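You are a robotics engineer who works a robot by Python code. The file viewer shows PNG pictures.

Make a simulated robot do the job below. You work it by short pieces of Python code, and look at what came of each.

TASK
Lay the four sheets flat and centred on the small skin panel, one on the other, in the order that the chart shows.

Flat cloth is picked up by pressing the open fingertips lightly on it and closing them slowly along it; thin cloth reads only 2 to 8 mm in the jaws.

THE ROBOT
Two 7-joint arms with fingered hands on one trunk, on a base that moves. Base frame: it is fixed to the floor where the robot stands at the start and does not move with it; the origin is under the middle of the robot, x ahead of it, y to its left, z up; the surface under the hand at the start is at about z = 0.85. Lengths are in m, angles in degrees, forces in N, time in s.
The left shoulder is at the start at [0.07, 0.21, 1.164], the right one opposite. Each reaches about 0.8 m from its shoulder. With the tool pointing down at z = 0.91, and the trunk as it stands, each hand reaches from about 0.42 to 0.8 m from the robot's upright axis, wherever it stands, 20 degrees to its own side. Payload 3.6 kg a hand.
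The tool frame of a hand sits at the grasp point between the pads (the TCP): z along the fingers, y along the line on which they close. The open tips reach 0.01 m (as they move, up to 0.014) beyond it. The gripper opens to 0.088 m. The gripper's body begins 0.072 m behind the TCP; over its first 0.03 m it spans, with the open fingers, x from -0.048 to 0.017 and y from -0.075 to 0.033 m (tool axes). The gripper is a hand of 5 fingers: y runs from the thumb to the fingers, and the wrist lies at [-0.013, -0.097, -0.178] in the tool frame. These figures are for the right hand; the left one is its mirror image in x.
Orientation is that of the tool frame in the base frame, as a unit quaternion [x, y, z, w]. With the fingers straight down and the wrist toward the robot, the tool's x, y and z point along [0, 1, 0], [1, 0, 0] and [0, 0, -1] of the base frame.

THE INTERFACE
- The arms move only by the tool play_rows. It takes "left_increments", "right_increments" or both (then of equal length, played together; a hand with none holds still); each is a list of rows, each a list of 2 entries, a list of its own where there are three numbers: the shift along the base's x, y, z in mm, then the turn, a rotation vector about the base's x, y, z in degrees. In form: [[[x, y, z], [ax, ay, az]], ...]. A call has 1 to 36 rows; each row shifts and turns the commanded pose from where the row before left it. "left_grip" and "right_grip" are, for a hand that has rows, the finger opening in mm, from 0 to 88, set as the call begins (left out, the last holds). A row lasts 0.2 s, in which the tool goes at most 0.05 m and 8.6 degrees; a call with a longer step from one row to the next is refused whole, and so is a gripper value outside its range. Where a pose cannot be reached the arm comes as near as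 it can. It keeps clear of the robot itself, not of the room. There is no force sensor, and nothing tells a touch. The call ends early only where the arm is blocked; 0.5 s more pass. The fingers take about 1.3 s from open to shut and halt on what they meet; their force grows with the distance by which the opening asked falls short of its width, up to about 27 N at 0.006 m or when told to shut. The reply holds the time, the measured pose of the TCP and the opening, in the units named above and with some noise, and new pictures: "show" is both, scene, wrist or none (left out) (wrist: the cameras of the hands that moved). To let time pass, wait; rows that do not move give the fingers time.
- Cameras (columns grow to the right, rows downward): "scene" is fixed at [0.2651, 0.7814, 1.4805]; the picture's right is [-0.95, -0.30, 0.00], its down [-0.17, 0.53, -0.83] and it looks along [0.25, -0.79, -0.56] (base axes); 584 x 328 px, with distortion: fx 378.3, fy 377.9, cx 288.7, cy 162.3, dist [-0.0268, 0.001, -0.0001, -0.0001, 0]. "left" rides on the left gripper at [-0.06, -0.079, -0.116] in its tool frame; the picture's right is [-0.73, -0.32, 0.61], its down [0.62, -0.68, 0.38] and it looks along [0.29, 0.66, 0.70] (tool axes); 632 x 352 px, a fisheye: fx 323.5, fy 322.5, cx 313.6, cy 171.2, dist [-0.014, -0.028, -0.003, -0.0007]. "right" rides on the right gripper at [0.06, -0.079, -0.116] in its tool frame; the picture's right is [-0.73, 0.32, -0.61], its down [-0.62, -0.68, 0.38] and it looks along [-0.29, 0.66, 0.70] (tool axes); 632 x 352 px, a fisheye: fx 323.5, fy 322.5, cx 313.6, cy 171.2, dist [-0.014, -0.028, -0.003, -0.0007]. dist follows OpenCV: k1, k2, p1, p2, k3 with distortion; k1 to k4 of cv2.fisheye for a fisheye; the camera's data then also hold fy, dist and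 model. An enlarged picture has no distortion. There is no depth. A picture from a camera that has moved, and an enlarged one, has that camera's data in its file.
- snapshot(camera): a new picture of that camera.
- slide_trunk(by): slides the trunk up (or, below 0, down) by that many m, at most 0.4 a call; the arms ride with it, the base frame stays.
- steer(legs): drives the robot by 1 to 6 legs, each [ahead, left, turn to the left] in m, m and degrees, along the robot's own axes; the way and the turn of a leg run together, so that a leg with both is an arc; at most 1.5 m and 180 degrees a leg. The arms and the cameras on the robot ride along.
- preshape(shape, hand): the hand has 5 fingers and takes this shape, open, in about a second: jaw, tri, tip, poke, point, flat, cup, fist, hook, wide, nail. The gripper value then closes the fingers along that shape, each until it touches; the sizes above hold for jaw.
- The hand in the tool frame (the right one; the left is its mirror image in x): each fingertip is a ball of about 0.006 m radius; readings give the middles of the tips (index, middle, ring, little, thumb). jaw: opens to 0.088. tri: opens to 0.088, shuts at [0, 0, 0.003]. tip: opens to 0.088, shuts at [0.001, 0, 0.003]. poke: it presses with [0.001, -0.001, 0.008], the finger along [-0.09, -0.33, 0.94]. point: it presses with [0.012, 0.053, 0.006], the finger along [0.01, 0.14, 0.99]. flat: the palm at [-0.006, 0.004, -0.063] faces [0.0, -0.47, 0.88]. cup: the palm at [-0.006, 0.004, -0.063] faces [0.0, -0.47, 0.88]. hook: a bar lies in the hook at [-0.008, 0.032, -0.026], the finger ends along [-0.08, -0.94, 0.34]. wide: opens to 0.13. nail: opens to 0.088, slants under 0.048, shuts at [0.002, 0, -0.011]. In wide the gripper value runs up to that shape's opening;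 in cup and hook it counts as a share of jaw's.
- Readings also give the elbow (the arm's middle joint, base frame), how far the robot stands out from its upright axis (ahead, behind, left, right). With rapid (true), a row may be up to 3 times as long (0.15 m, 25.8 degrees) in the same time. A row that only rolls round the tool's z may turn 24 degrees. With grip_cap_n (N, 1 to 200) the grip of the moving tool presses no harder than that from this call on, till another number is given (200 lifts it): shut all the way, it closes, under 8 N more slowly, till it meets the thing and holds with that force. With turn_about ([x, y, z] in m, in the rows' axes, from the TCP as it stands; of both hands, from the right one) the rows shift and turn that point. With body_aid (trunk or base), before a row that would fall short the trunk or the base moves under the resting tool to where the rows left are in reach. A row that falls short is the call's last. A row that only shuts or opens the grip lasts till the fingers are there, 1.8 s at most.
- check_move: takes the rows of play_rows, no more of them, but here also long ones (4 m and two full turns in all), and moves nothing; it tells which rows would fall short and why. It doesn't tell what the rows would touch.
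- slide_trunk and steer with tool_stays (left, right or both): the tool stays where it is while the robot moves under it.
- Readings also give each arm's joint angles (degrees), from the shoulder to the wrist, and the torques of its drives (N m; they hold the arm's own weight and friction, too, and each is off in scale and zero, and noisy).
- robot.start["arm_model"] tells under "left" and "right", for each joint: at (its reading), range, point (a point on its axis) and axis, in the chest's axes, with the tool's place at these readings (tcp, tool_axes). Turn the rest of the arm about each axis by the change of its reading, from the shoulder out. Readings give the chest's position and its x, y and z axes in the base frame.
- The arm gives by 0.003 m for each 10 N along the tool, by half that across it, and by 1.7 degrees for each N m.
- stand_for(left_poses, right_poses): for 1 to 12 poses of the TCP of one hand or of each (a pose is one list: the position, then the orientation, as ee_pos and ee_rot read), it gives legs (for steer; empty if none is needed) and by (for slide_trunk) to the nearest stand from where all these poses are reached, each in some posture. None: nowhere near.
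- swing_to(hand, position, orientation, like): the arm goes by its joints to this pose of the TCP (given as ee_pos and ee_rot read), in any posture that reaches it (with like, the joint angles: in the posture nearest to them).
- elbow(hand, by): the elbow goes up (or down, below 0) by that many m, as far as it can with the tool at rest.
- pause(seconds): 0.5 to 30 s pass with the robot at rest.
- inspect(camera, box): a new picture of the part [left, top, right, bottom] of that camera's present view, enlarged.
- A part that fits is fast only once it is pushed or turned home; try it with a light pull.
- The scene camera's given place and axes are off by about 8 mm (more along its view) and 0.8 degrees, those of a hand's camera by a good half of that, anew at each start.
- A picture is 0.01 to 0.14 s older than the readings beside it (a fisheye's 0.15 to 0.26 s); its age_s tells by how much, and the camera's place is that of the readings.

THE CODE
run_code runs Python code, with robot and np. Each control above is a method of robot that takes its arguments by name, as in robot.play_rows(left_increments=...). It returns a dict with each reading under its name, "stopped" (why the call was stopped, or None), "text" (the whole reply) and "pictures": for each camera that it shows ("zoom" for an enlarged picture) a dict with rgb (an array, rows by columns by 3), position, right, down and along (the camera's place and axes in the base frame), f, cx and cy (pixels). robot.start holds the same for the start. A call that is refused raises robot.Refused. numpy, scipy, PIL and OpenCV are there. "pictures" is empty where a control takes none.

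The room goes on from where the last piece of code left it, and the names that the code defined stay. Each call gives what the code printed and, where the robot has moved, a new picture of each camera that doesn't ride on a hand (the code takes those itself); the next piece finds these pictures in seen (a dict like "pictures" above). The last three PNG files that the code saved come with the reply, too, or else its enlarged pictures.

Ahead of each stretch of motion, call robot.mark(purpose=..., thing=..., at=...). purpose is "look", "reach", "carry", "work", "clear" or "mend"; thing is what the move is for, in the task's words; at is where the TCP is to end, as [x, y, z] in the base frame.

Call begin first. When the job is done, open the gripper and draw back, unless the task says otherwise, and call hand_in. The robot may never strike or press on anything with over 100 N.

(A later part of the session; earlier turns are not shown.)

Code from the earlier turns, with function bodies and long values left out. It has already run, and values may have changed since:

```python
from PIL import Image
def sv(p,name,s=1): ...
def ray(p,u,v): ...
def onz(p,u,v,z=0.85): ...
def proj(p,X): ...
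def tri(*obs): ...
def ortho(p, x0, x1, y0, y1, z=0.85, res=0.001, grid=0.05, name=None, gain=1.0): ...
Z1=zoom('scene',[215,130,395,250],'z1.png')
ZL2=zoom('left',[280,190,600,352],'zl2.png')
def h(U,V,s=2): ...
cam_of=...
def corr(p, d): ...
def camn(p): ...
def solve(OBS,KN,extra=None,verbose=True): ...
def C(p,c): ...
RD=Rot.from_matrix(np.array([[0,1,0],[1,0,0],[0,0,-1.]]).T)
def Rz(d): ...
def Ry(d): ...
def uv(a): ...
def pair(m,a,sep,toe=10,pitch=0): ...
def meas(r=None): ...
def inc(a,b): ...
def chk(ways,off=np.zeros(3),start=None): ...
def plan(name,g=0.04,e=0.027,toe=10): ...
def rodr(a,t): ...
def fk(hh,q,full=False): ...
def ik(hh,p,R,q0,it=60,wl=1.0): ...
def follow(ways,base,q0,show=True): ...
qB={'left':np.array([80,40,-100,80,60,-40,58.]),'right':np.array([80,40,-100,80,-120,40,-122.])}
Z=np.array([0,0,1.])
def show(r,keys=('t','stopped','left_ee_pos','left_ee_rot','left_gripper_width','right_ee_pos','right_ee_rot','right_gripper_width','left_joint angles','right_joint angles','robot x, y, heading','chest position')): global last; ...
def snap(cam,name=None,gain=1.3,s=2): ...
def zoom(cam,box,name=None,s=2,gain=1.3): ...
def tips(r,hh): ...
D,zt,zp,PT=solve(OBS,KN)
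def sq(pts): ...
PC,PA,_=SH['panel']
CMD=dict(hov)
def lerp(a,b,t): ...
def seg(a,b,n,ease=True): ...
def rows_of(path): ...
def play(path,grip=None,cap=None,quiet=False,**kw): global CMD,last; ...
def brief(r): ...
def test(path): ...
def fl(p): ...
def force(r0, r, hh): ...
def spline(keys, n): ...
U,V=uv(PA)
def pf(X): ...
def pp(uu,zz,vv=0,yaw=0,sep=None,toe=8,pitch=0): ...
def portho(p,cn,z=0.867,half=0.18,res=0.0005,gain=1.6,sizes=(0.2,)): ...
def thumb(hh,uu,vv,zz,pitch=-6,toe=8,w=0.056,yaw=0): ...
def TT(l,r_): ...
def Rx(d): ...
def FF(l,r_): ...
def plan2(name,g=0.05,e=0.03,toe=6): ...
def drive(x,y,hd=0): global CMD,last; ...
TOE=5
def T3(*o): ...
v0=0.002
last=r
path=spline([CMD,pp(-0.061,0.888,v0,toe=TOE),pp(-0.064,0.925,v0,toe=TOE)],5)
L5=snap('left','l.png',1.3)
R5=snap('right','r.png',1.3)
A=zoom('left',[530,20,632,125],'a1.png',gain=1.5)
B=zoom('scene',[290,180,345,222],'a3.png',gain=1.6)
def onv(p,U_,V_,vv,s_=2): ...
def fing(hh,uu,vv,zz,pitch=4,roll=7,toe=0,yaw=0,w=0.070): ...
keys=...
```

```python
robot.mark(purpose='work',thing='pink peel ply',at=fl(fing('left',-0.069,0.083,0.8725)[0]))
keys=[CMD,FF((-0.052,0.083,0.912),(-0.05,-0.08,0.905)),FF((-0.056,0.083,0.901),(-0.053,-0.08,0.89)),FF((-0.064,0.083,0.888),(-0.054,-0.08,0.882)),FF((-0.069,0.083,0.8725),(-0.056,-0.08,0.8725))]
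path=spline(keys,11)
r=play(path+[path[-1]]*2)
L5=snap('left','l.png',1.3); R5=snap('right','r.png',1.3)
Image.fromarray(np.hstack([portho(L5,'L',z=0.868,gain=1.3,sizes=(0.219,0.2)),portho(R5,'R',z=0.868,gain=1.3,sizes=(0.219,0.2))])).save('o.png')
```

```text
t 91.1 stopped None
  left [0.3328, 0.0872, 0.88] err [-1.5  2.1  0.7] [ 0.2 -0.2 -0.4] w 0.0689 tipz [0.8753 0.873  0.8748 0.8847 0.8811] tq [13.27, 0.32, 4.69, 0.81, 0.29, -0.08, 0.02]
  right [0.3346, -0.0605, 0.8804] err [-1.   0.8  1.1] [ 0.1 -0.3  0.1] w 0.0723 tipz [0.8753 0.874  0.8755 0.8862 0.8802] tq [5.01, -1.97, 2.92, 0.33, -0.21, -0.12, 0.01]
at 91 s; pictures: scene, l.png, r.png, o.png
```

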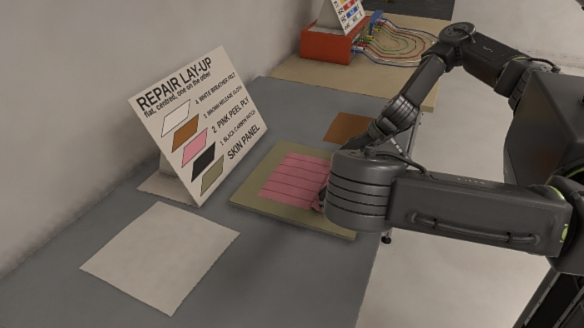

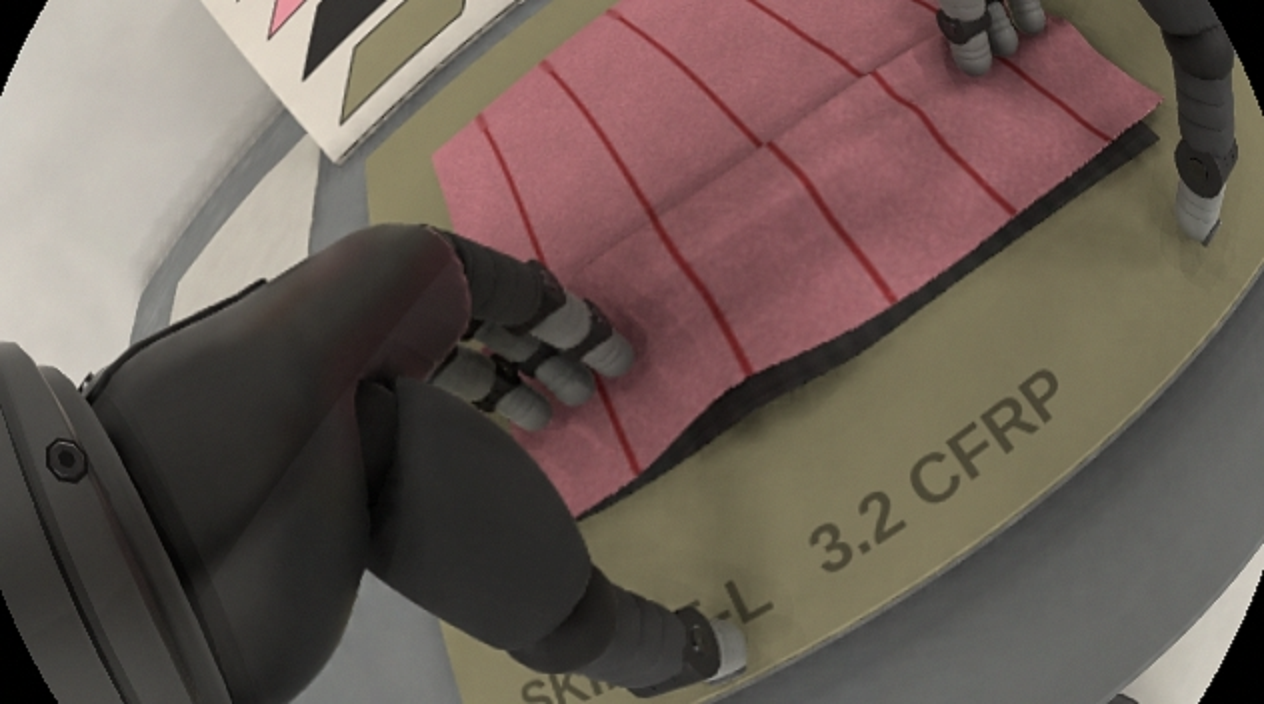

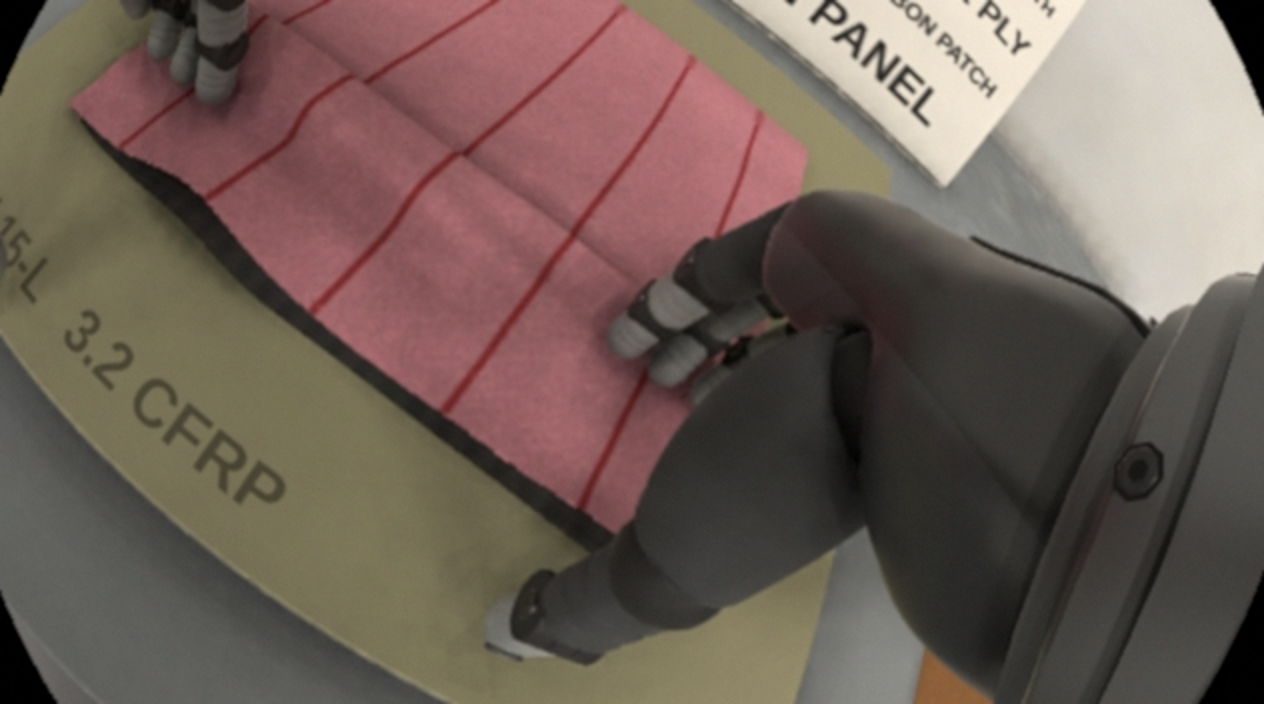

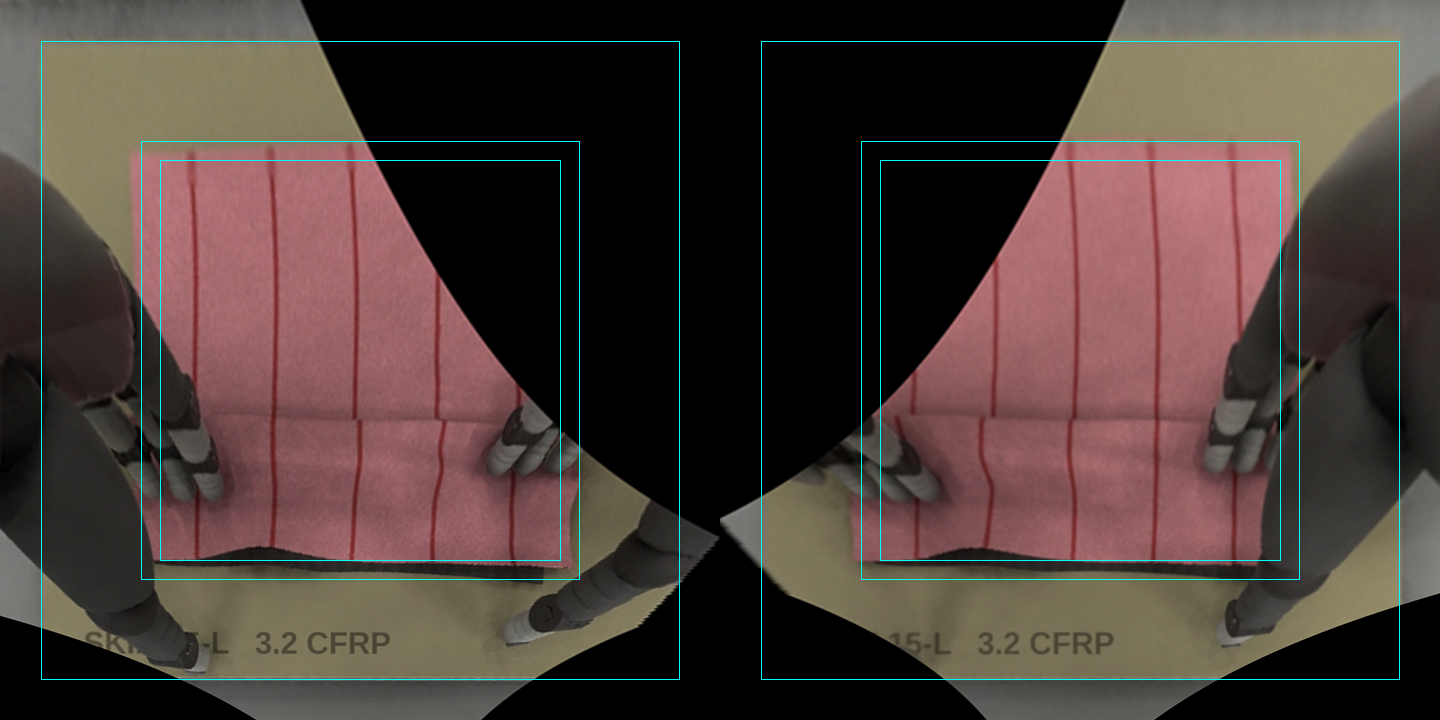

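```python
w=FF((-0.052,0.075,0.905),(-0.045,-0.072,0.905))
up={hh:(CMD[hh][0]+Z*0.02,CMD[hh][1]) for hh in CMD}
path=spline([CMD,up,w],5)
r=play(path+[path[-1]])
L5=snap('left','l.png',1.3); R5=snap('right','r.png',1.3)
B=zoom('scene',[270,165,345,222],'a3.png',gain=1.6)
```

```text
t 92.6 stopped None
  left [0.3509, 0.0782, 0.91] err [ 0.3  2.5 -1.8] [ 0.2  0.2 -0.4] w 0.0688 tipz [0.905  0.9026 0.9045 0.9144 0.9115] tq [16.37, 0.54, 8.16, -0.5, -0.54, -0.07, -0.04]
  right [0.347, -0.0534, 0.9116] err [-0.2  0.8 -0.2] [0.1 0.1 0. ] w 0.0723 tipz [0.9062 0.9049 0.9064 0.9172 0.9117] tq [6.36, -2.02, 3.97, 0.18, -0.66, -0.23, 0.03]
at 93 s; pictures: scene, l.png, r.png, a3.png
```

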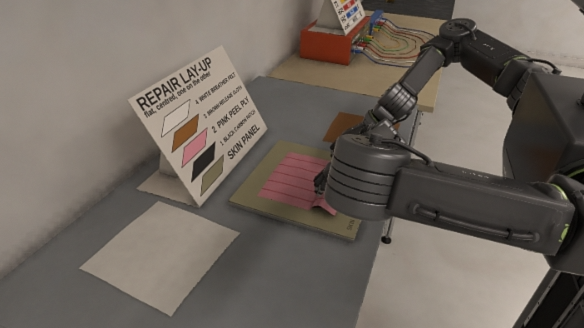

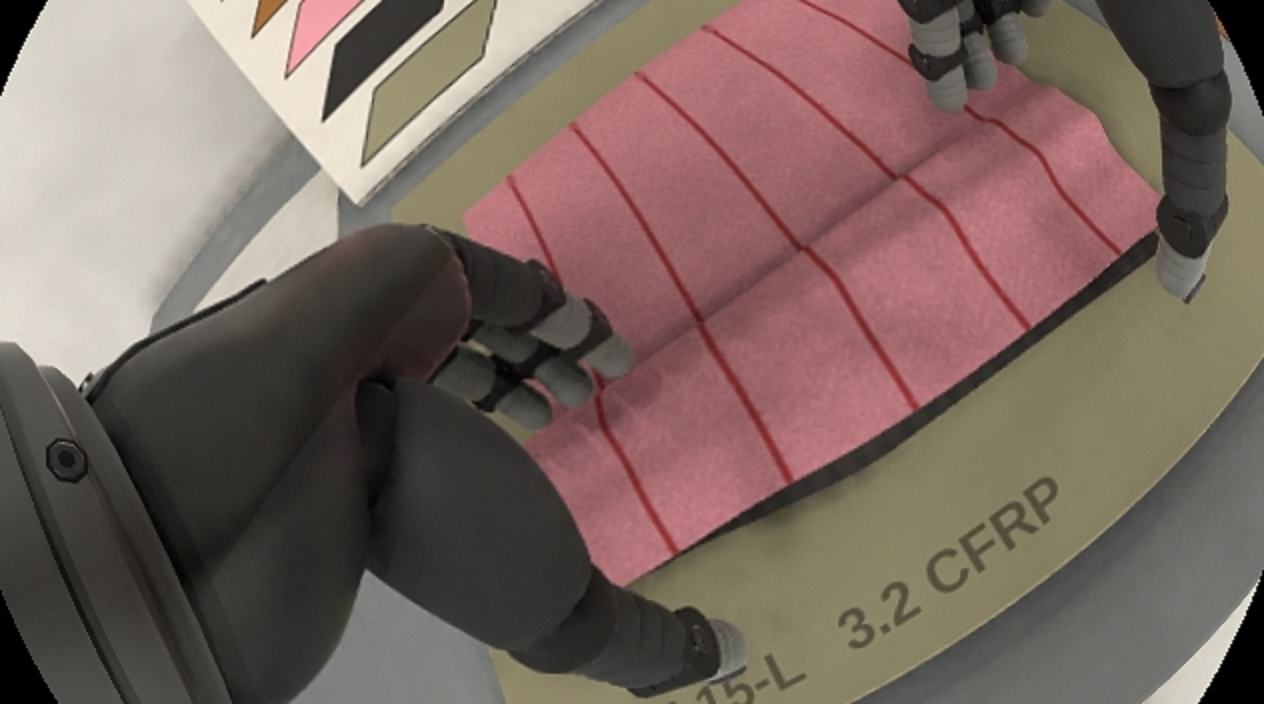

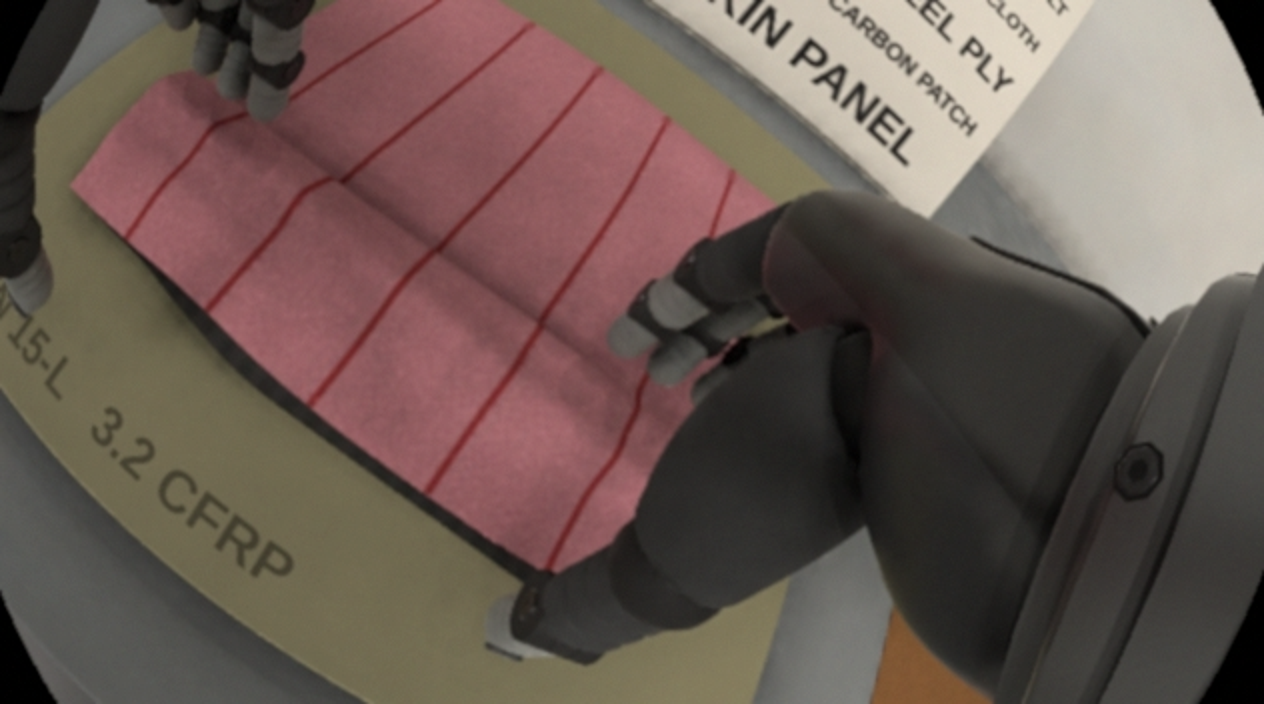

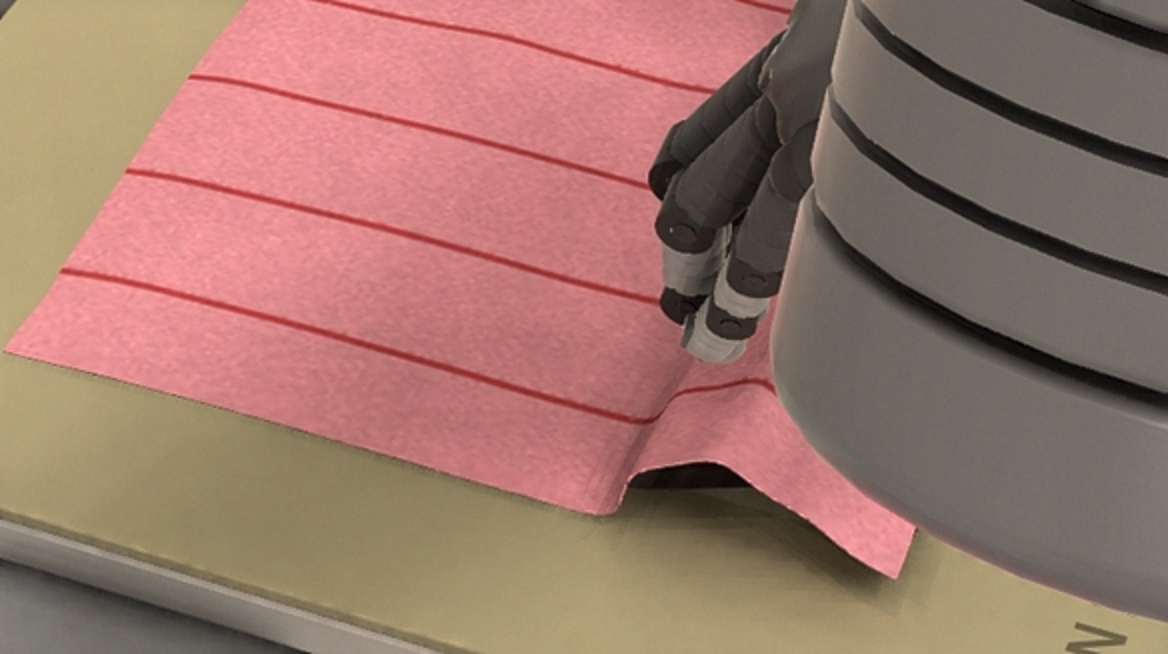

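```python
print('left edge',[onv(B,*q,0.113) for q in((607,513),(630,475),(712,461),(897,579))])
for a_,b_ in(((603,425),(213,127)),((716,350),(303,193)),((829,273),(412,275)),((945,208),(522,358)),((1040,157),(620,450))): print('ridge',T3((L5,*a_),(R5,*b_)))
keys=[CMD,FF((-0.046,0.09,0.895),(-0.043,-0.03,0.895)),FF((-0.049,0.09,0.884),(-0.044,-0.025,0.883)),FF((-0.054,0.09,0.8715),(-0.048,-0.025,0.8715))]
path=spline(keys,9); print(test(path))
```

```text
left edge [array([-0.038 ,  0.113 ,  0.8697]), array([-0.0424,  0.113 ,  0.8818]), array([-0.0597,  0.113 ,  0.8919]), array([-0.101 ,  0.113 ,  0.8745])]
ridge (array([-0.0654,  0.0745,  0.8989]), [0.0006, 0.0006])
ridge (array([-0.0651,  0.0381,  0.8987]), [0.0001, 0.0001])
ridge (array([-0.0604,  0.0017,  0.8906]), [0.0002, 0.0002])
ridge (array([-0.0645, -0.0354,  0.8922]), [0.0018, 0.0018])
ridge (array([-0.0659, -0.0738,  0.8842]), [0.0015, 0.0015])
every row is in reach
at 93 s; pictures: scene
```

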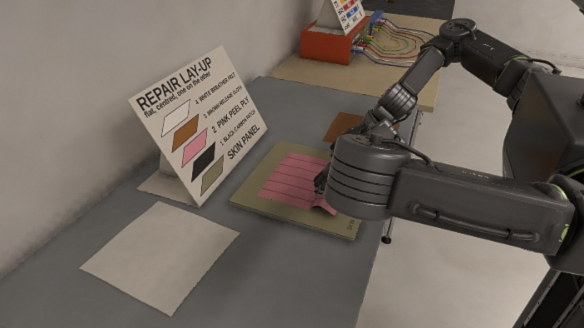

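```python
robot.mark(purpose='work',thing='pink peel ply',at=fl(keys[-1]['left'][0]))
r=play(path+[path[-1]]*3)
L5=snap('left','l.png',1.3)
B=zoom('scene',[270,165,345,222],'a2.png',gain=1.6)
robot.mark(purpose='clear',thing='pink peel ply',at=fl(CMD['left'][0]+Z*0.05))
up={hh:(CMD[hh][0]+Z*0.02,CMD[hh][1]) for hh in CMD}
w=FF((-0.054,0.09,0.925),(-0.05,-0.06,0.925))
path=spline([CMD,up,w],5)
r=play(path+[path[-1]])
L6=snap('left'); R6=snap('right')
Image.fromarray(np.hstack([portho(L6,'L',z=0.868,gain=1.3,sizes=(0.219,0.2)),portho(R6,'R',z=0.868,gain=1.3,sizes=(0.219,0.2))])).save('o.png')
B=zoom('scene',[270,165,345,222],'a3.png',gain=1.6)
```

```text
t 95.6 stopped None
  left [0.3502, 0.0952, 0.8801] err [0.4 4.4 1.8] [-2.1 -0.2 -1.2] w 0.0693 tipz [0.8758 0.8729 0.8741 0.8835 0.8811] tq [13.54, -3.08, 6.21, 0.98, 0.44, 0.2, 0.06]
  right [0.3471, -0.0052, 0.8815] err [-0.9  1.9  3.2] [ 2.  -0.9  1.4] w 0.0732 tipz [0.8769 0.8746 0.8761 0.8855 0.881 ] tq [5.9, -3.9, 3.0, 1.71, 0.54, -0.07, 0.15]
t 97.1 stopped None
  left [0.3484, 0.0914, 0.9325] err [-1.4  0.6  0.7] [-0.1  0.2 -0.1] w 0.0687 tipz [0.9276 0.9254 0.9269 0.9368 0.9339] tq [17.17, 0.42, 7.91, -1.24, -0.42, -0.1, -0.1]
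  right [0.341, -0.0423, 0.9323] err [-2.2 -0.4  0.5] [ 0.1 -0.2  0.1] w 0.0724 tipz [0.9271 0.9251 0.9273 0.9371 0.9322] tq [6.63, -2.97, 3.89, -0.45, -0.49, -0.1, 0.02]
at 97 s; pictures: scene, a2.png, o.png, a3.png
```

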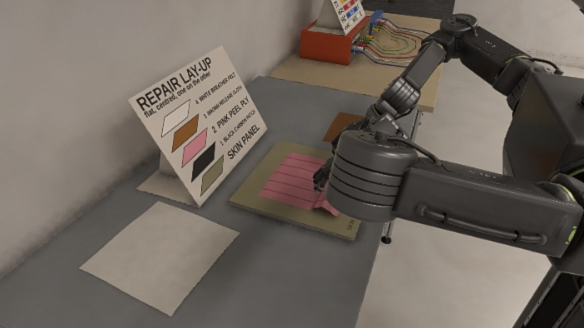

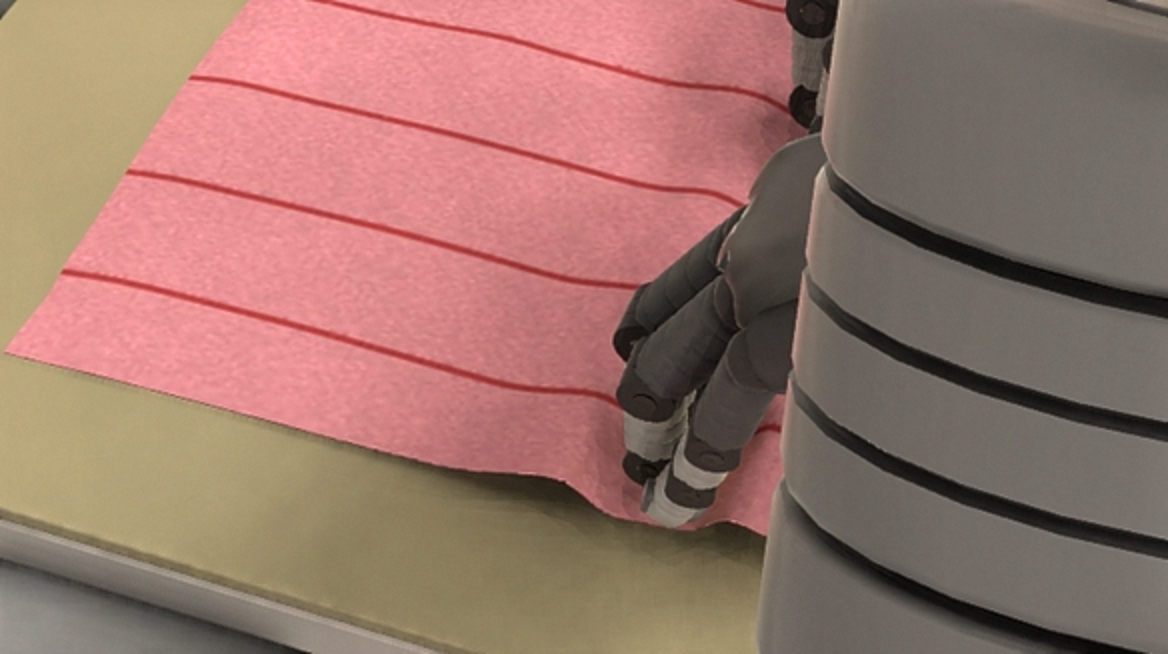

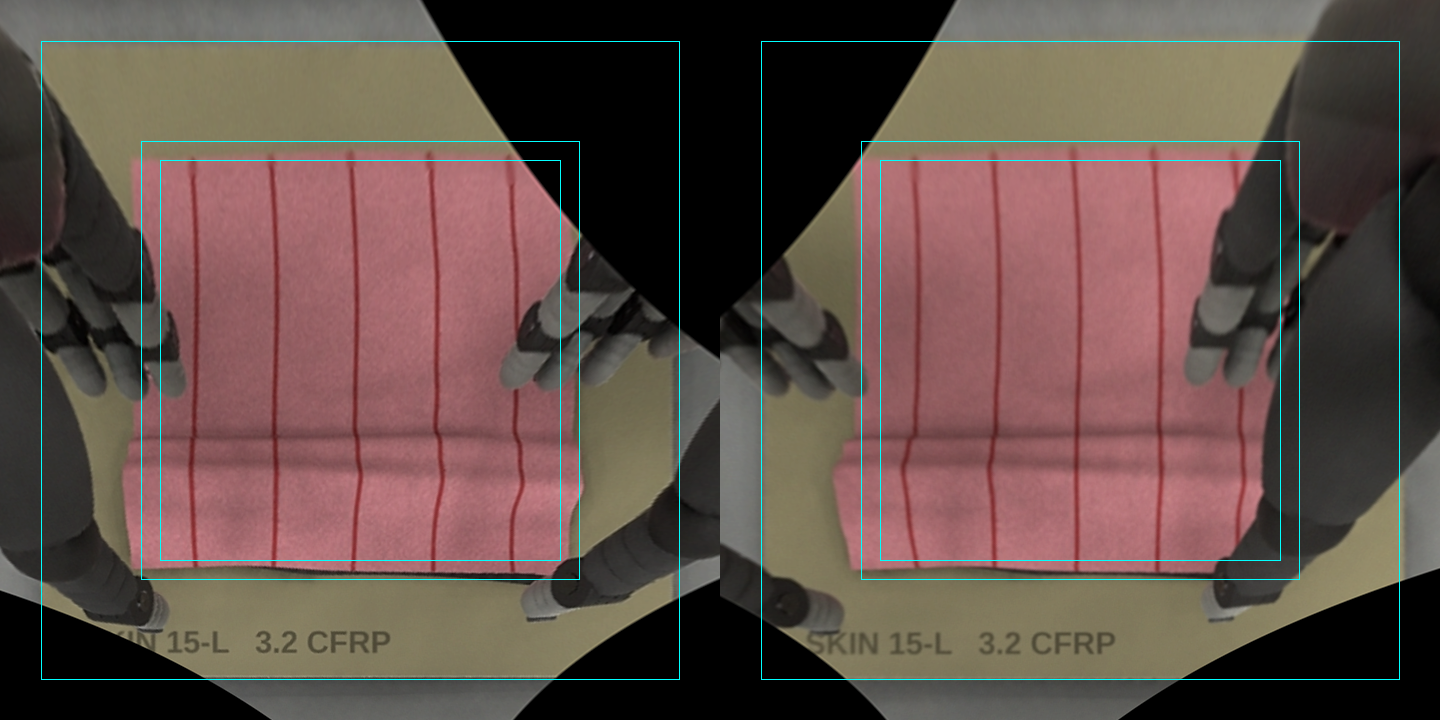

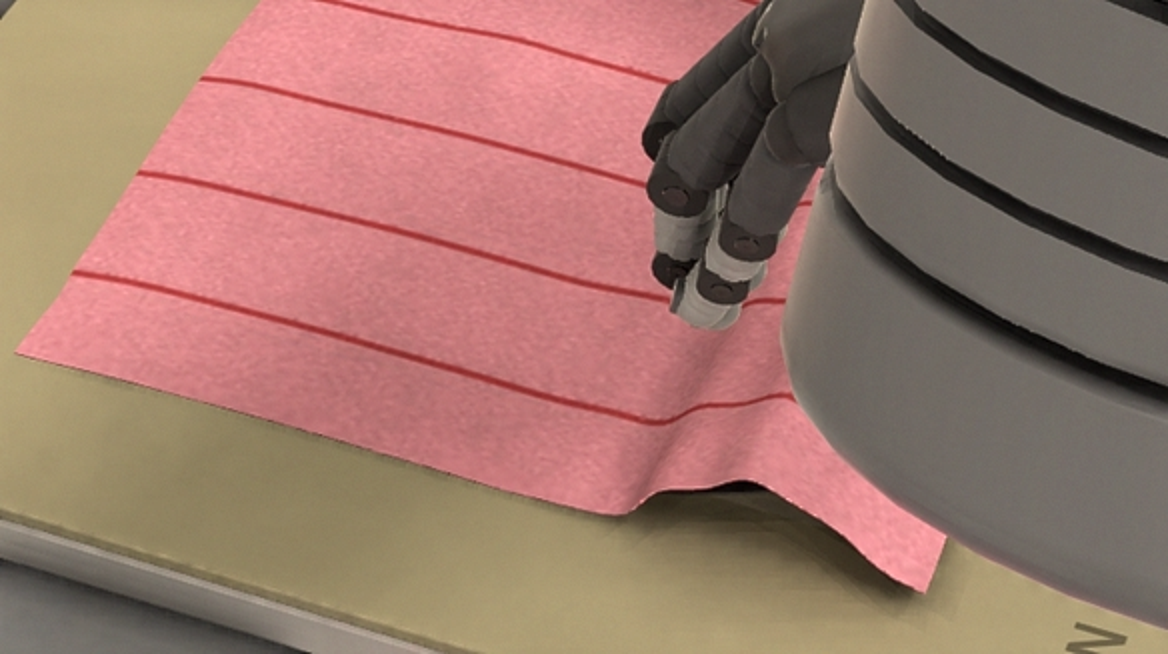

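```python
Zt=zoom('scene',[360,90,460,190],'a1.png',gain=1.5)
print('edge pts',[pf(onz(C(Z1,'S'),*h(*q),z=0.8495)) for q in((1135,0),(1060,280),(985,630))],pf(PT['T_nr']))
print([pf(onz(C(ZL2,'L'),*h(*q),z=0.8495)) for q in((0,837),(718,755),(1262,690))])
print('brown',[pf(PT['O_'+k]) for k in('nl','fl','fr','nr')]); print('white',[pf(PT['W_'+k]) for k in('nl','fl','fr','nr')])
Zs=zoom('scene',[380,0,584,328],'a2.png',gain=1.2)
A=zoom('right',[0,230,330,352],'a3.png',gain=1.2,s=1)
```

```text
edge pts [array([-0.197 , -0.4214,  0.8495]), array([-0.2028, -0.1113,  0.8495]), array([-0.2146,  0.1416,  0.8495])] [-0.2119 -0.6363  0.8493]
[array([-0.2135,  0.5544,  0.8495]), array([-0.214 ,  0.1366,  0.8495]), array([-0.2136, -0.0151,  0.8495])]
brown [array([-0.1768, -0.2382,  0.8513]), array([ 0.0422, -0.2326,  0.8513]), array([ 0.0476, -0.4513,  0.8513]), array([-0.1711, -0.455 ,  0.8513])]
white [array([0.1007, 0.4718, 0.8533]), array([0.3419, 0.457 , 0.8533]), array([0.3268, 0.2186, 0.8533]), array([0.0873, 0.2339, 0.8535])]
at 97 s; pictures: a1.png, a2.png, a3.png
```

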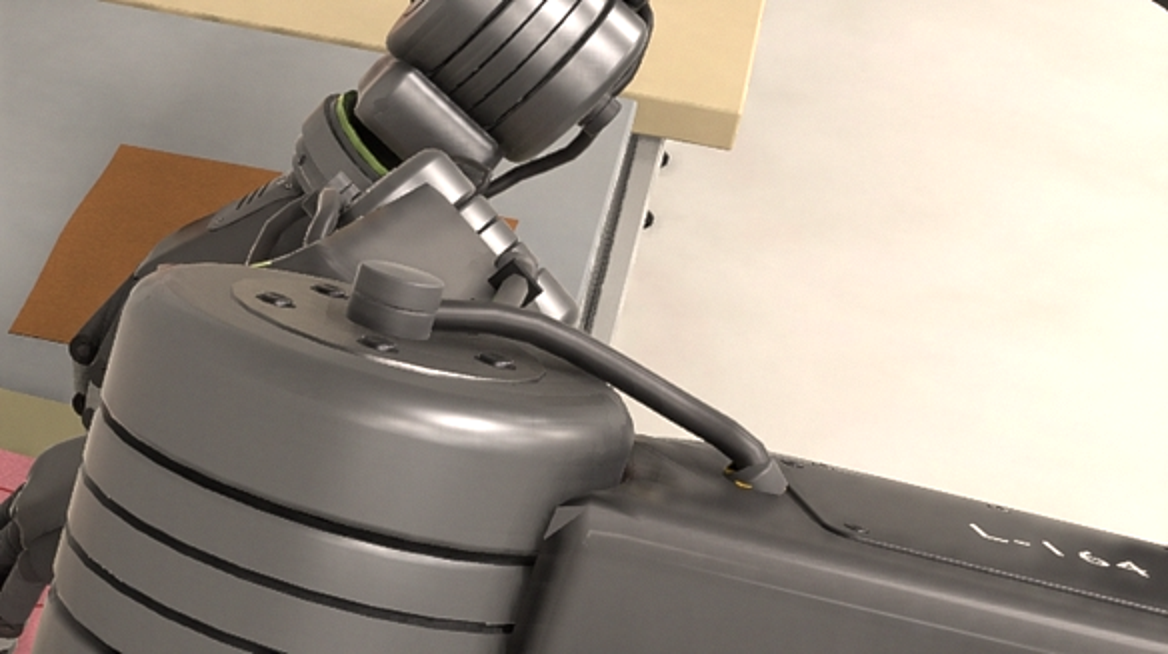

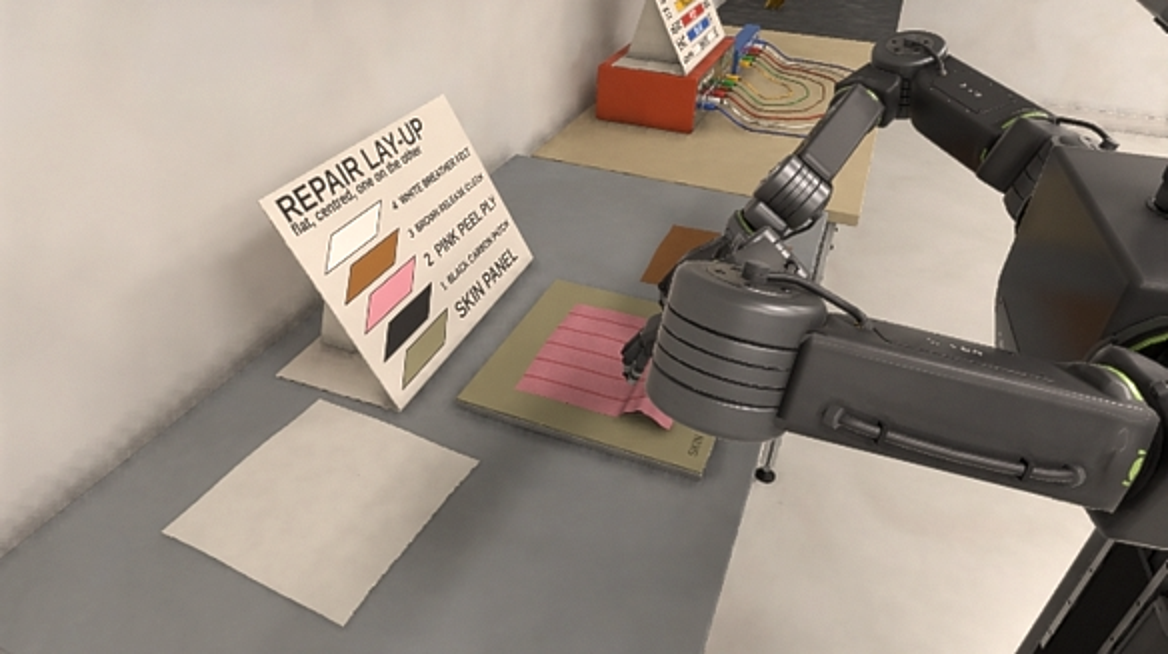

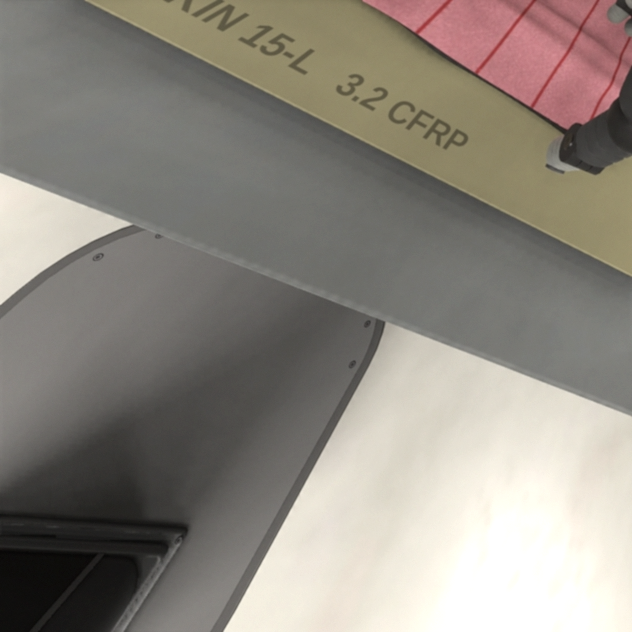

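```python
def fpair(uu,vv,zz,sep,pitch,w,yaw=0,toe=0):
    # both hands, placed by the middle between index and middle fingertip centres
    out={}
    for hh,sg in(('left',-1),('right',1)):
        R=Rz(PA+yaw)*Rz(sg*toe)*Ry(pitch)*RD
        uy,vy=uv(PA+yaw)
        out[hh]=(PC+U*uu+V*vv-sg*vy*sep/2+Z*zz-R.apply([0,w/2+0.006,0.0027]),R)
    return out
vb=-0.3466; SEP=0.158
def brown_plan(pf_=-60):
    return [fpair(-0.128,vb,0.89,SEP,0,0.088),fpair(-0.128,vb,0.856,SEP,0,0.088),fpair(-0.16,vb,0.856,SEP,-25,0.088),fpair(-0.196,vb,0.856,SEP,pf_,0.088),pp(-0.225,0.856,vb,toe=0,pitch=pf_),pp(-0.19,0.96,vb,toe=0,pitch=-35),pp(-0.12,1.1,vb,toe=0,pitch=-15)]
for b in [(-0.25,-0.29,0),(-0.3,-0.29,0),(-0.35,-0.29,0),(-0.4,-0.29,0),(-0.3,-0.2,0),(-0.35,-0.2,0),(-0.35,-0.12,0),(-0.3,-0.29,0.08),(-0.3,-0.29,-0.08)]:
    print(b,follow(brown_plan(),np.array([b[0],b[1],1.1645+b[2]]),qB,False))
follow(brown_plan(),np.array([-0.33,-0.25,1.1645]),qB)
lay=[pp(0.12,1.085,0,toe=0,pitch=-15),pp(0.03,0.99,0,toe=0,pitch=-25),pp(-0.09,0.9,0,toe=0,pitch=-40),pp(-0.14,0.92,0,toe=0,pitch=-35)]
for bx in(-0.05,-0.1,-0.15,-0.2): print(bx,follow(lay,np.array([bx,0.03,1.1645]),qB,False))
follow(lay,np.array([-0.12,0.03,1.1645]),qB)
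```

```text
(-0.25, -0.29, 0) {'left': np.float64(-325.6), 'right': np.float64(-524.4)}
(-0.3, -0.29, 0) {'left': np.float64(-215.6), 'right': np.float64(-582.9)}
(-0.35, -0.29, 0) {'left': np.float64(11.1), 'right': np.float64(-611.7)}
(-0.4, -0.29, 0) {'left': np.float64(13.9), 'right': np.float64(-383.5)}
(-0.3, -0.2, 0) {'left': np.float64(-168.6), 'right': np.float64(-772.5)}
(-0.35, -0.2, 0) {'left': np.float64(0.6), 'right': np.float64(-595.2)}
(-0.35, -0.12, 0) {'left': np.float64(6.6), 'right': np.float64(-728.6)}
(-0.3, -0.29, 0.08) {'left': np.float64(-7.6), 'right': np.float64(-696.7)}
(-0.3, -0.29, -0.08) {'left': np.float64(-378.3), 'right': np.float64(-460.0)}
left [ 0.239 -0.25   0.893] [  95.   16. -114.   92.   54.  -60.   88.] 0.0 21 [0.04 0.02 1.18]
left [ 0.239 -0.25   0.859] [  91.   15. -116.   89.   50.  -58.   90.] 0.0 23 [0.04 0.01 1.16]
left [ 0.211 -0.248  0.837] [  78.   19. -116.  103.    5.  -76.  111.] 0.0 5 [0.03 0.04 1.09]
left [ 0.194 -0.247  0.814] [ 19.  17. -66.  90. -78. -59. 103.] 0.0 22 [-0.15  0.03  0.88]
left [ 0.192 -0.247  0.856] [ 11.  14. -54.  99. -79. -50.  91.] 0.0 31 [-0.19  0.01  0.87]
left [ 0.227 -0.249  0.96 ] [ 21.  -1. -36. 113. -26. -68.  32.] 0.0 13 [-0.13 -0.06  0.89]
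left [ 0.297 -0.255  1.1  ] [ 55. -20. -15.  90. -14. -81.  12.] 0.078 0 [-0.01 -0.15  1.02]
right [ 0.227 -0.408  0.893] [  96.   42. -115.  106. -132.   60.  -93.] 0.0 21 [-0.02 -0.64  1.18]
right [ 0.227 -0.408  0.859] [  92.   40. -117.  104. -136.   58.  -90.] 0.0 23 [-0.01 -0.64  1.16]
right [ 0.198 -0.406  0.837] [ 102.   24. -147.  116. -164.   73.  -38.] 0.0329 0 [ 0.02 -0.57  1.2 ]
right [ 0.181 -0.404  0.814] [  99.  -14. -147.  129. -164.   81.    2.] 0.347 0 [ 0.03 -0.37  1.19]
right [ 0.18  -0.404  0.856] [ 111.  -23. -147.  133. -151.   81.   18.] 0.3152 0 [ 0.   -0.33  1.24]
right [ 0.215 -0.407  0.96 ] [ 118.   28. -147.  127. -164.   78.  -42.] 0.0256 0 [-0.01 -0.59  1.27]
right [ 0.284 -0.413  1.1  ] [ 124.   39. -120.  103. -118.   59. -100.] 0.0 22 [-0.04 -0.63  1.3 ]
-0.05 {'left': np.float64(-56.7), 'right': np.float64(-254.4)}
-0.1 {'left': np.float64(2.4), 'right': np.float64(-293.7)}
-0.15 {'left': np.float64(7.3), 'right': np.float64(-250.6)}
-0.2 {'left': np.float64(7.2), 'right': np.float64(-142.7)}
left [0.564 0.071 1.085] [ 107.   19. -105.   77.   61.  -56.   67.] 0.0 25 [0.24 0.32 1.25]
left [0.474 0.078 0.99 ] [ 104.   28. -117.  109.   27.  -65.  103.] 0.0 16 [0.23 0.36 1.22]
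left [0.355 0.088 0.9  ] [ 22.  32. -62. 128. -34. -73.  68.] 0.0 8 [0.06 0.38 0.92]
left [0.305 0.092 0.92 ] [ -8.  10. -36. 139. -33. -64.  30.] 0.0 5 [-0.07  0.28  0.86]
right [ 0.551 -0.086  1.085] [ 113.   28. -112.   86. -119.   59. -104.] 0.0 22 [ 0.21 -0.3   1.27]
right [ 0.462 -0.079  0.99 ] [ 113.   31. -128.  115. -151.   68.  -65.] 0.0 13 [ 0.21 -0.32  1.26]
right [ 0.342 -0.069  0.9  ] [ 120.  -23. -147.  136. -149.   81.    6.] 0.1676 0 [ 0.2  -0.05  1.28]
right [ 0.292 -0.065  0.92 ] [ 127.  -23. -147.  143. -143.   81.   11.] 0.0978 0 [ 0.18 -0.05  1.31]
at 97 s; pictures: none, as the robot has not moved
```

```python
def fpair(uu,vv,zz,sep,pitch,w,yaw=0,toe=0):
    out={}
    for hh,sg in(('left',-1),('right',1)):
        R=Rz(PA+yaw)*Rz(sg*toe)*Ry(pitch)*RD
        uy,vy=uv(PA+yaw)
        out[hh]=(PC+U*uu+V*vv-sg*vy*sep/2+Z*zz-R.apply([0,w/2+0.006,0.0027]),R)
    return out
def tp(uu,vv,zz,sep,pitch,toe=0,yaw=0): return fpair(uu,vv,zz,sep,pitch,0,yaw,toe)
def brown_plan(pf_=-60,toe=0):
    return [fpair(-0.128,vb,0.89,SEP,0,0.088,toe=toe),fpair(-0.128,vb,0.856,SEP,0,0.088,toe=toe),fpair(-0.16,vb,0.856,SEP,-25,0.088,toe=toe),fpair(-0.196,vb,0.856,SEP,pf_,0.088,toe=toe),tp(-0.222,vb,0.858,SEP,pf_,toe),tp(-0.19,vb,0.96,SEP,-35,toe),tp(-0.12,vb,1.1,SEP,-15,toe)]
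b0=np.array(last['robot x, y, heading'][:2]+[0])
import re
def short(t):
    t=t.split('left fingertips')[0]
    return ' | '.join(re.findall(r'(\w+) hand would fall short: (row [\d, ]+).*?(joint [\d, ]+ at|short by [\d.]+ m)',t) and [' '.join(x) for x in re.findall(r'(\w+) hand would fall short: (row [\d, ]+).*?(joint [\d, ]+ at|short by [\d.]+ m)',t)]) or t.strip()[:60]
for toe in(0,20):
  for pf_ in(-45,-60):
    for b in[(-0.3,-0.29),(-0.38,-0.29),(-0.38,-0.2),(-0.45,-0.29)]:
        print(toe,pf_,b,short(chk(brown_plan(pf_,toe),off=np.array([b[0],b[1],0])-b0)['text']))
```

```text
0 -45 (-0.3, -0.29) left row 7  short by 0.111 m | right row 3, 4, 5, 6  joint 3, 5 at
0 -45 (-0.38, -0.29) right row 4, 5, 6  joint 3, 5 at
0 -45 (-0.38, -0.2) right row 3, 4, 5, 6  joint 5 at
0 -45 (-0.45, -0.29) right row 4, 5, 6  joint 3, 5 at
0 -60 (-0.3, -0.29) left row 7  short by 0.112 m | right row 3, 4, 5, 6  joint 3, 5 at
0 -60 (-0.38, -0.29) right row 4, 5, 6  joint 3, 5 at
0 -60 (-0.38, -0.2) right row 3, 4, 5, 6  joint 5 at
0 -60 (-0.45, -0.29) right row 4, 5, 6  joint 3, 5 at
20 -45 (-0.3, -0.29) right row 3, 4, 5, 6, 7  joint 5 at
20 -45 (-0.38, -0.29) right row 3, 4, 5, 6  joint 5 at
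20 -45 (-0.38, -0.2) every row is in reach
20 -45 (-0.45, -0.29) right row 3, 4, 5, 6  joint 5 at
20 -60 (-0.3, -0.29) right row 3, 4, 5, 6, 7  joint 5 at
20 -60 (-0.38, -0.29) right row 3, 4, 5, 6  joint 5 at
20 -60 (-0.38, -0.2) every row is in reach
20 -60 (-0.45, -0.29) right row 3, 4, 5, 6  joint 5 at
at 97 s; pictures: scene
```

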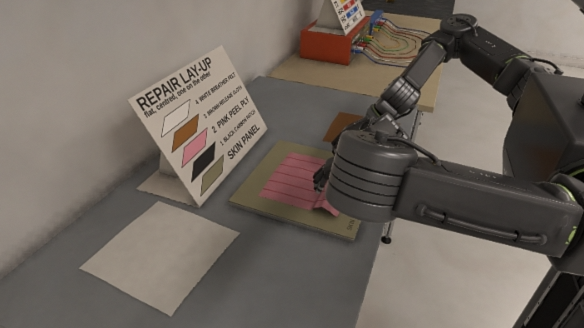

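```python
for toe in(15,25):
  for bx in(-0.33,-0.38,-0.43):
    print(toe,bx,[(by,short(chk(brown_plan(-55,toe),off=np.array([bx,by,0])-b0)['text'])) for by in(-0.25,-0.2,-0.15,-0.1)])
def layp(toe,pe=-40,s_=0.218): return [tp(s_/2+0.01,0,1.085,SEP,-15,toe),tp(0.03,0,0.99,SEP,-25,toe),tp(-s_/2+0.025,0,0.9,SEP,pe,toe),tp(-s_/2-0.03,0,0.92,SEP,pe,toe)]
for toe in(15,25):
  for bx in(-0.1,-0.15,-0.2):
    print('lay',toe,bx,[(by,short(chk(layp(toe),off=np.array([bx,by,0])-b0)['text'])) for by in(0.05,0.1,0.15,0.2)])
```

```text
15 -0.33 [(-0.25, 'right row 3, 4, 5, 6  joint 5 at'), (-0.2, 'right row 4, 5, 6  joint 5, 7 at'), (-0.15, 'every row is in reach'), (-0.1, 'every row is in reach')]
15 -0.38 [(-0.25, 'right row 3, 4, 5, 6  joint 5 at'), (-0.2, 'right row 4, 5, 6  joint 5, 7 at'), (-0.15, 'every row is in reach'), (-0.1, 'every row is in reach')]
15 -0.43 [(-0.25, 'right row 3, 4, 5, 6  joint 5 at'), (-0.2, 'right row 4, 5, 6  joint 5, 7 at'), (-0.15, 'every row is in reach'), (-0.1, 'left row 1, 2, 7  joint 2 at')]
25 -0.33 [(-0.25, 'right row 4, 5  joint 5, 7 at'), (-0.2, 'every row is in reach'), (-0.15, 'every row is in reach'), (-0.1, 'every row is in reach')]
25 -0.38 [(-0.25, 'every row is in reach'), (-0.2, 'every row is in reach'), (-0.15, 'every row is in reach'), (-0.1, 'right row 1, 2, 7  joint 7 at')]
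25 -0.43 [(-0.25, 'every row is in reach'), (-0.2, 'every row is in reach'), (-0.15, 'right row 2, 7  joint 7 at'), (-0.1, 'left row 1, 2, 7  joint 2 at | right row 1, 2, 3, 7  joint 7 at')]
lay 15 -0.1 [(0.05, 'right row 3, 4  joint 5 at'), (0.1, 'right row 3, 4  joint 5 at'), (0.15, 'right row 4  joint 4, 5, 7 at'), (0.2, 'every row is in reach')]
lay 15 -0.15 [(0.05, 'right row 3, 4  joint 5 at'), (0.1, 'right row 3, 4  joint 5 at'), (0.15, 'every row is in reach'), (0.2, 'every row is in reach')]
lay 15 -0.2 [(0.05, 'right row 3, 4  joint 5 at'), (0.1, 'right row 3, 4  joint 5 at'), (0.15, 'left row 1  short by 0.009 m'), (0.2, 'left row 1  short by 0.036 m')]
lay 25 -0.1 [(0.05, 'right row 3, 4  joint 5, 7 at'), (0.1, 'right row 4  joint 4, 5, 7 at'), (0.15, 'every row is in reach'), (0.2, 'every row is in reach')]
lay 25 -0.15 [(0.05, 'right row 3, 4  joint 5, 7 at'), (0.1, 'every row is in reach'), (0.15, 'every row is in reach'), (0.2, 'right row 1  joint 7 at')]
lay 25 -0.2 [(0.05, 'right row 3, 4  joint 5, 7 at'), (0.1, 'every row is in reach'), (0.15, 'left row 1  short by 0.014 m | right row 1  joint 7 at'), (0.2, 'left row 1  short by 0.037 m | right row 1, 2  joint 7 at')]
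at 97 s; pictures: scene
```

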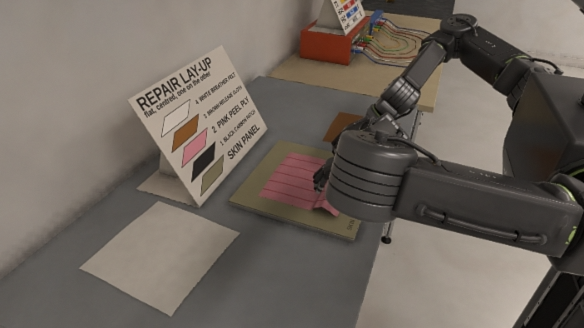

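```python
def hp(uu,vv,zz,sep,pitch,beta=22,toe=0,w=0.0,yaw=0,ref=(0,1)):
    # both hands; the point placed is the pinch (w=0) or the middle fingertip's centre (w>0)
    out={}
    uy,vy=uv(PA+yaw)
    for hh,sg in(('left',-1),('right',1)):
        R=Rz(PA+yaw)*Rz(sg*toe)*Ry(pitch)*Rx(sg*beta)*RD
        off=[-0.009*sg,w/2+0.006,0.0028] if w>0 else [0,0,0.002]
        out[hh]=(PC+U*uu+V*vv-sg*vy*sep/2+Z*zz-R.apply(off),R)
    return out
def camgap(path): return round(min(np.linalg.norm(w['left'][0]+w['left'][1].apply([-0.06,-0.079,-0.116])-w['right'][0]-w['right'][1].apply([0.06,-0.079,-0.116])) for w in path),3)
def brown_plan(pf_=-55,be=22,toe=15):
    return [hp(-0.128,vb,0.89,0.165,2,7,toe,0.088),hp(-0.128,vb,0.856,0.165,2,7,toe,0.088),hp(-0.16,vb,0.856,0.165,-20,7,toe+3,0.088),hp(-0.196,vb,0.856,0.165,-45,10,toe+3,0.088),hp(-0.224,vb,0.856,SEP,pf_,be),hp(-0.18,vb,0.96,SEP,-35,be),hp(-0.085,vb,1.1,SEP,-15,be)]
def layp(be,pe=-40,s_=0.218): return [hp(s_/2+0.01,0,1.085,SEP,-15,be),hp(0.03,0,0.99,SEP,-25,be),hp(-s_/2+0.025,0,0.9,SEP,pe,be),hp(-s_/2-0.03,0,0.92,SEP,pe,be)]
for be in(15,25,35):
  print('gap',camgap(brown_plan(-55,be)))
  for bx in(-0.33,-0.38):
    print(be,bx,[(by,short(chk(brown_plan(-55,be),off=np.array([bx,by,0])-b0)['text'])) for by in(-0.25,-0.2,-0.15,-0.1)])
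  for bx in(-0.1,-0.15):
    print('lay',be,bx,[(by,short(chk(layp(be),off=np.array([bx,by,0])-b0)['text'])) for by in(0.1,0.15,0.2)])
```

```text
gap 0.103
15 -0.33 [(-0.25, 'right row 5, 6, 7  joint 5, 7 at'), (-0.2, 'right row 5  joint 5, 7 at'), (-0.15, 'every row is in reach'), (-0.1, 'every row is in reach')]
15 -0.38 [(-0.25, 'right row 5, 6, 7  joint 5, 7 at'), (-0.2, 'right row 5, 6  joint 5, 7 at'), (-0.15, 'every row is in reach'), (-0.1, 'every row is in reach')]
lay 15 -0.1 [(0.1, 'right row 3, 4  joint 5 at'), (0.15, 'right row 4  joint 4, 5 at'), (0.2, 'left row 3, 4  short by 0.027 m')]
lay 15 -0.15 [(0.1, 'right row 3, 4  joint 5 at'), (0.15, 'every row is in reach'), (0.2, 'every row is in reach')]
gap 0.125
25 -0.33 [(-0.25, 'every row is in reach'), (-0.2, 'every row is in reach'), (-0.15, 'every row is in reach'), (-0.1, 'every row is in reach')]
25 -0.38 [(-0.25, 'every row is in reach'), (-0.2, 'every row is in reach'), (-0.15, 'every row is in reach'), (-0.1, 'every row is in reach')]
lay 25 -0.1 [(0.1, 'right row 4  joint 4, 5 at'), (0.15, 'every row is in reach'), (0.2, 'every row is in reach')]
lay 25 -0.15 [(0.1, 'every row is in reach'), (0.15, 'every row is in reach'), (0.2, 'every row is in reach')]
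gap 0.125
35 -0.33 [(-0.25, 'every row is in reach'), (-0.2, 'every row is in reach'), (-0.15, 'every row is in reach'), (-0.1, 'every row is in reach')]
35 -0.38 [(-0.25, 'every row is in reach'), (-0.2, 'every row is in reach'), (-0.15, 'every row is in reach'), (-0.1, 'right row 7  joint 3, 5 at')]
lay 35 -0.1 [(0.1, 'every row is in reach'), (0.15, 'every row is in reach'), (0.2, 'every row is in reach')]
lay 35 -0.15 [(0.1, 'every row is in reach'), (0.15, 'every row is in reach'), (0.2, 'every row is in reach')]
at 97 s; pictures: scene
```

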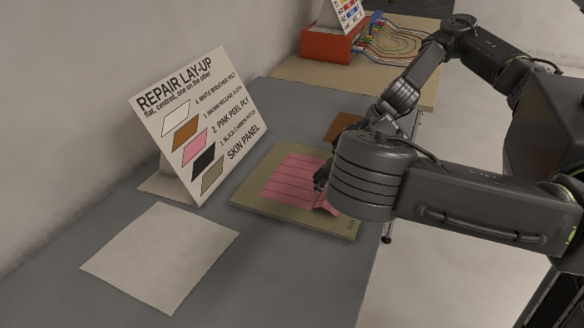

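```python
FS=0.165
pre=hp(-0.119,vb,0.875,FS,2,7,15,0.088,yaw=1.4)
robot.mark(purpose='reach',thing='brown release cloth',at=fl(pre['right'][0]-Z*0.02))
r=drive(-0.35,-0.18)
path=spline([CMD,hp(-0.14,vb,0.91,FS,2,7,13,0.088,yaw=1.4),pre],9)
print(test(path),camgap(path))
r=play(path+[path[-1]],grip=88)
print(last['left_joint angles'],last['right_joint angles'])
L6=snap('left','l.png',1.3); R6=snap('right','r.png',1.3)
```

```text
99.8 None [-0.3626, -0.179, -0.4] [0.0865, -0.2387, 0.9304] [0.0788, -0.3728, 0.9318]
every row is in reach
 0.051
t 102.2 stopped None
  left [0.2444, -0.2465, 0.8821] err [-1.9 -2.4  1.5] [ 0.3 -0.3 -0. ] w 0.0809 tipz [0.879  0.8769 0.8764 0.8924 0.8824] tq [20.88, -0.25, 7.38, -1.31, -0.35, 0.23, 0.0]
  right [0.2344, -0.4199, 0.8802] err [-2.3 -1.8 -0.4] [ 0.2 -0.1  0. ] w 0.081 tipz [0.8764 0.8733 0.8751 0.8896 0.8813] tq [8.64, -0.88, 4.45, -1.28, -0.27, -0.68, 0.03]
[91.2, 9.1, -111.5, 74.1, 67.1, -44.1, 65.2] [98.9, 49.6, -121.9, 91.1, -102.7, 31.5, -138.4]
at 103 s; pictures: scene, l.png, r.png
```

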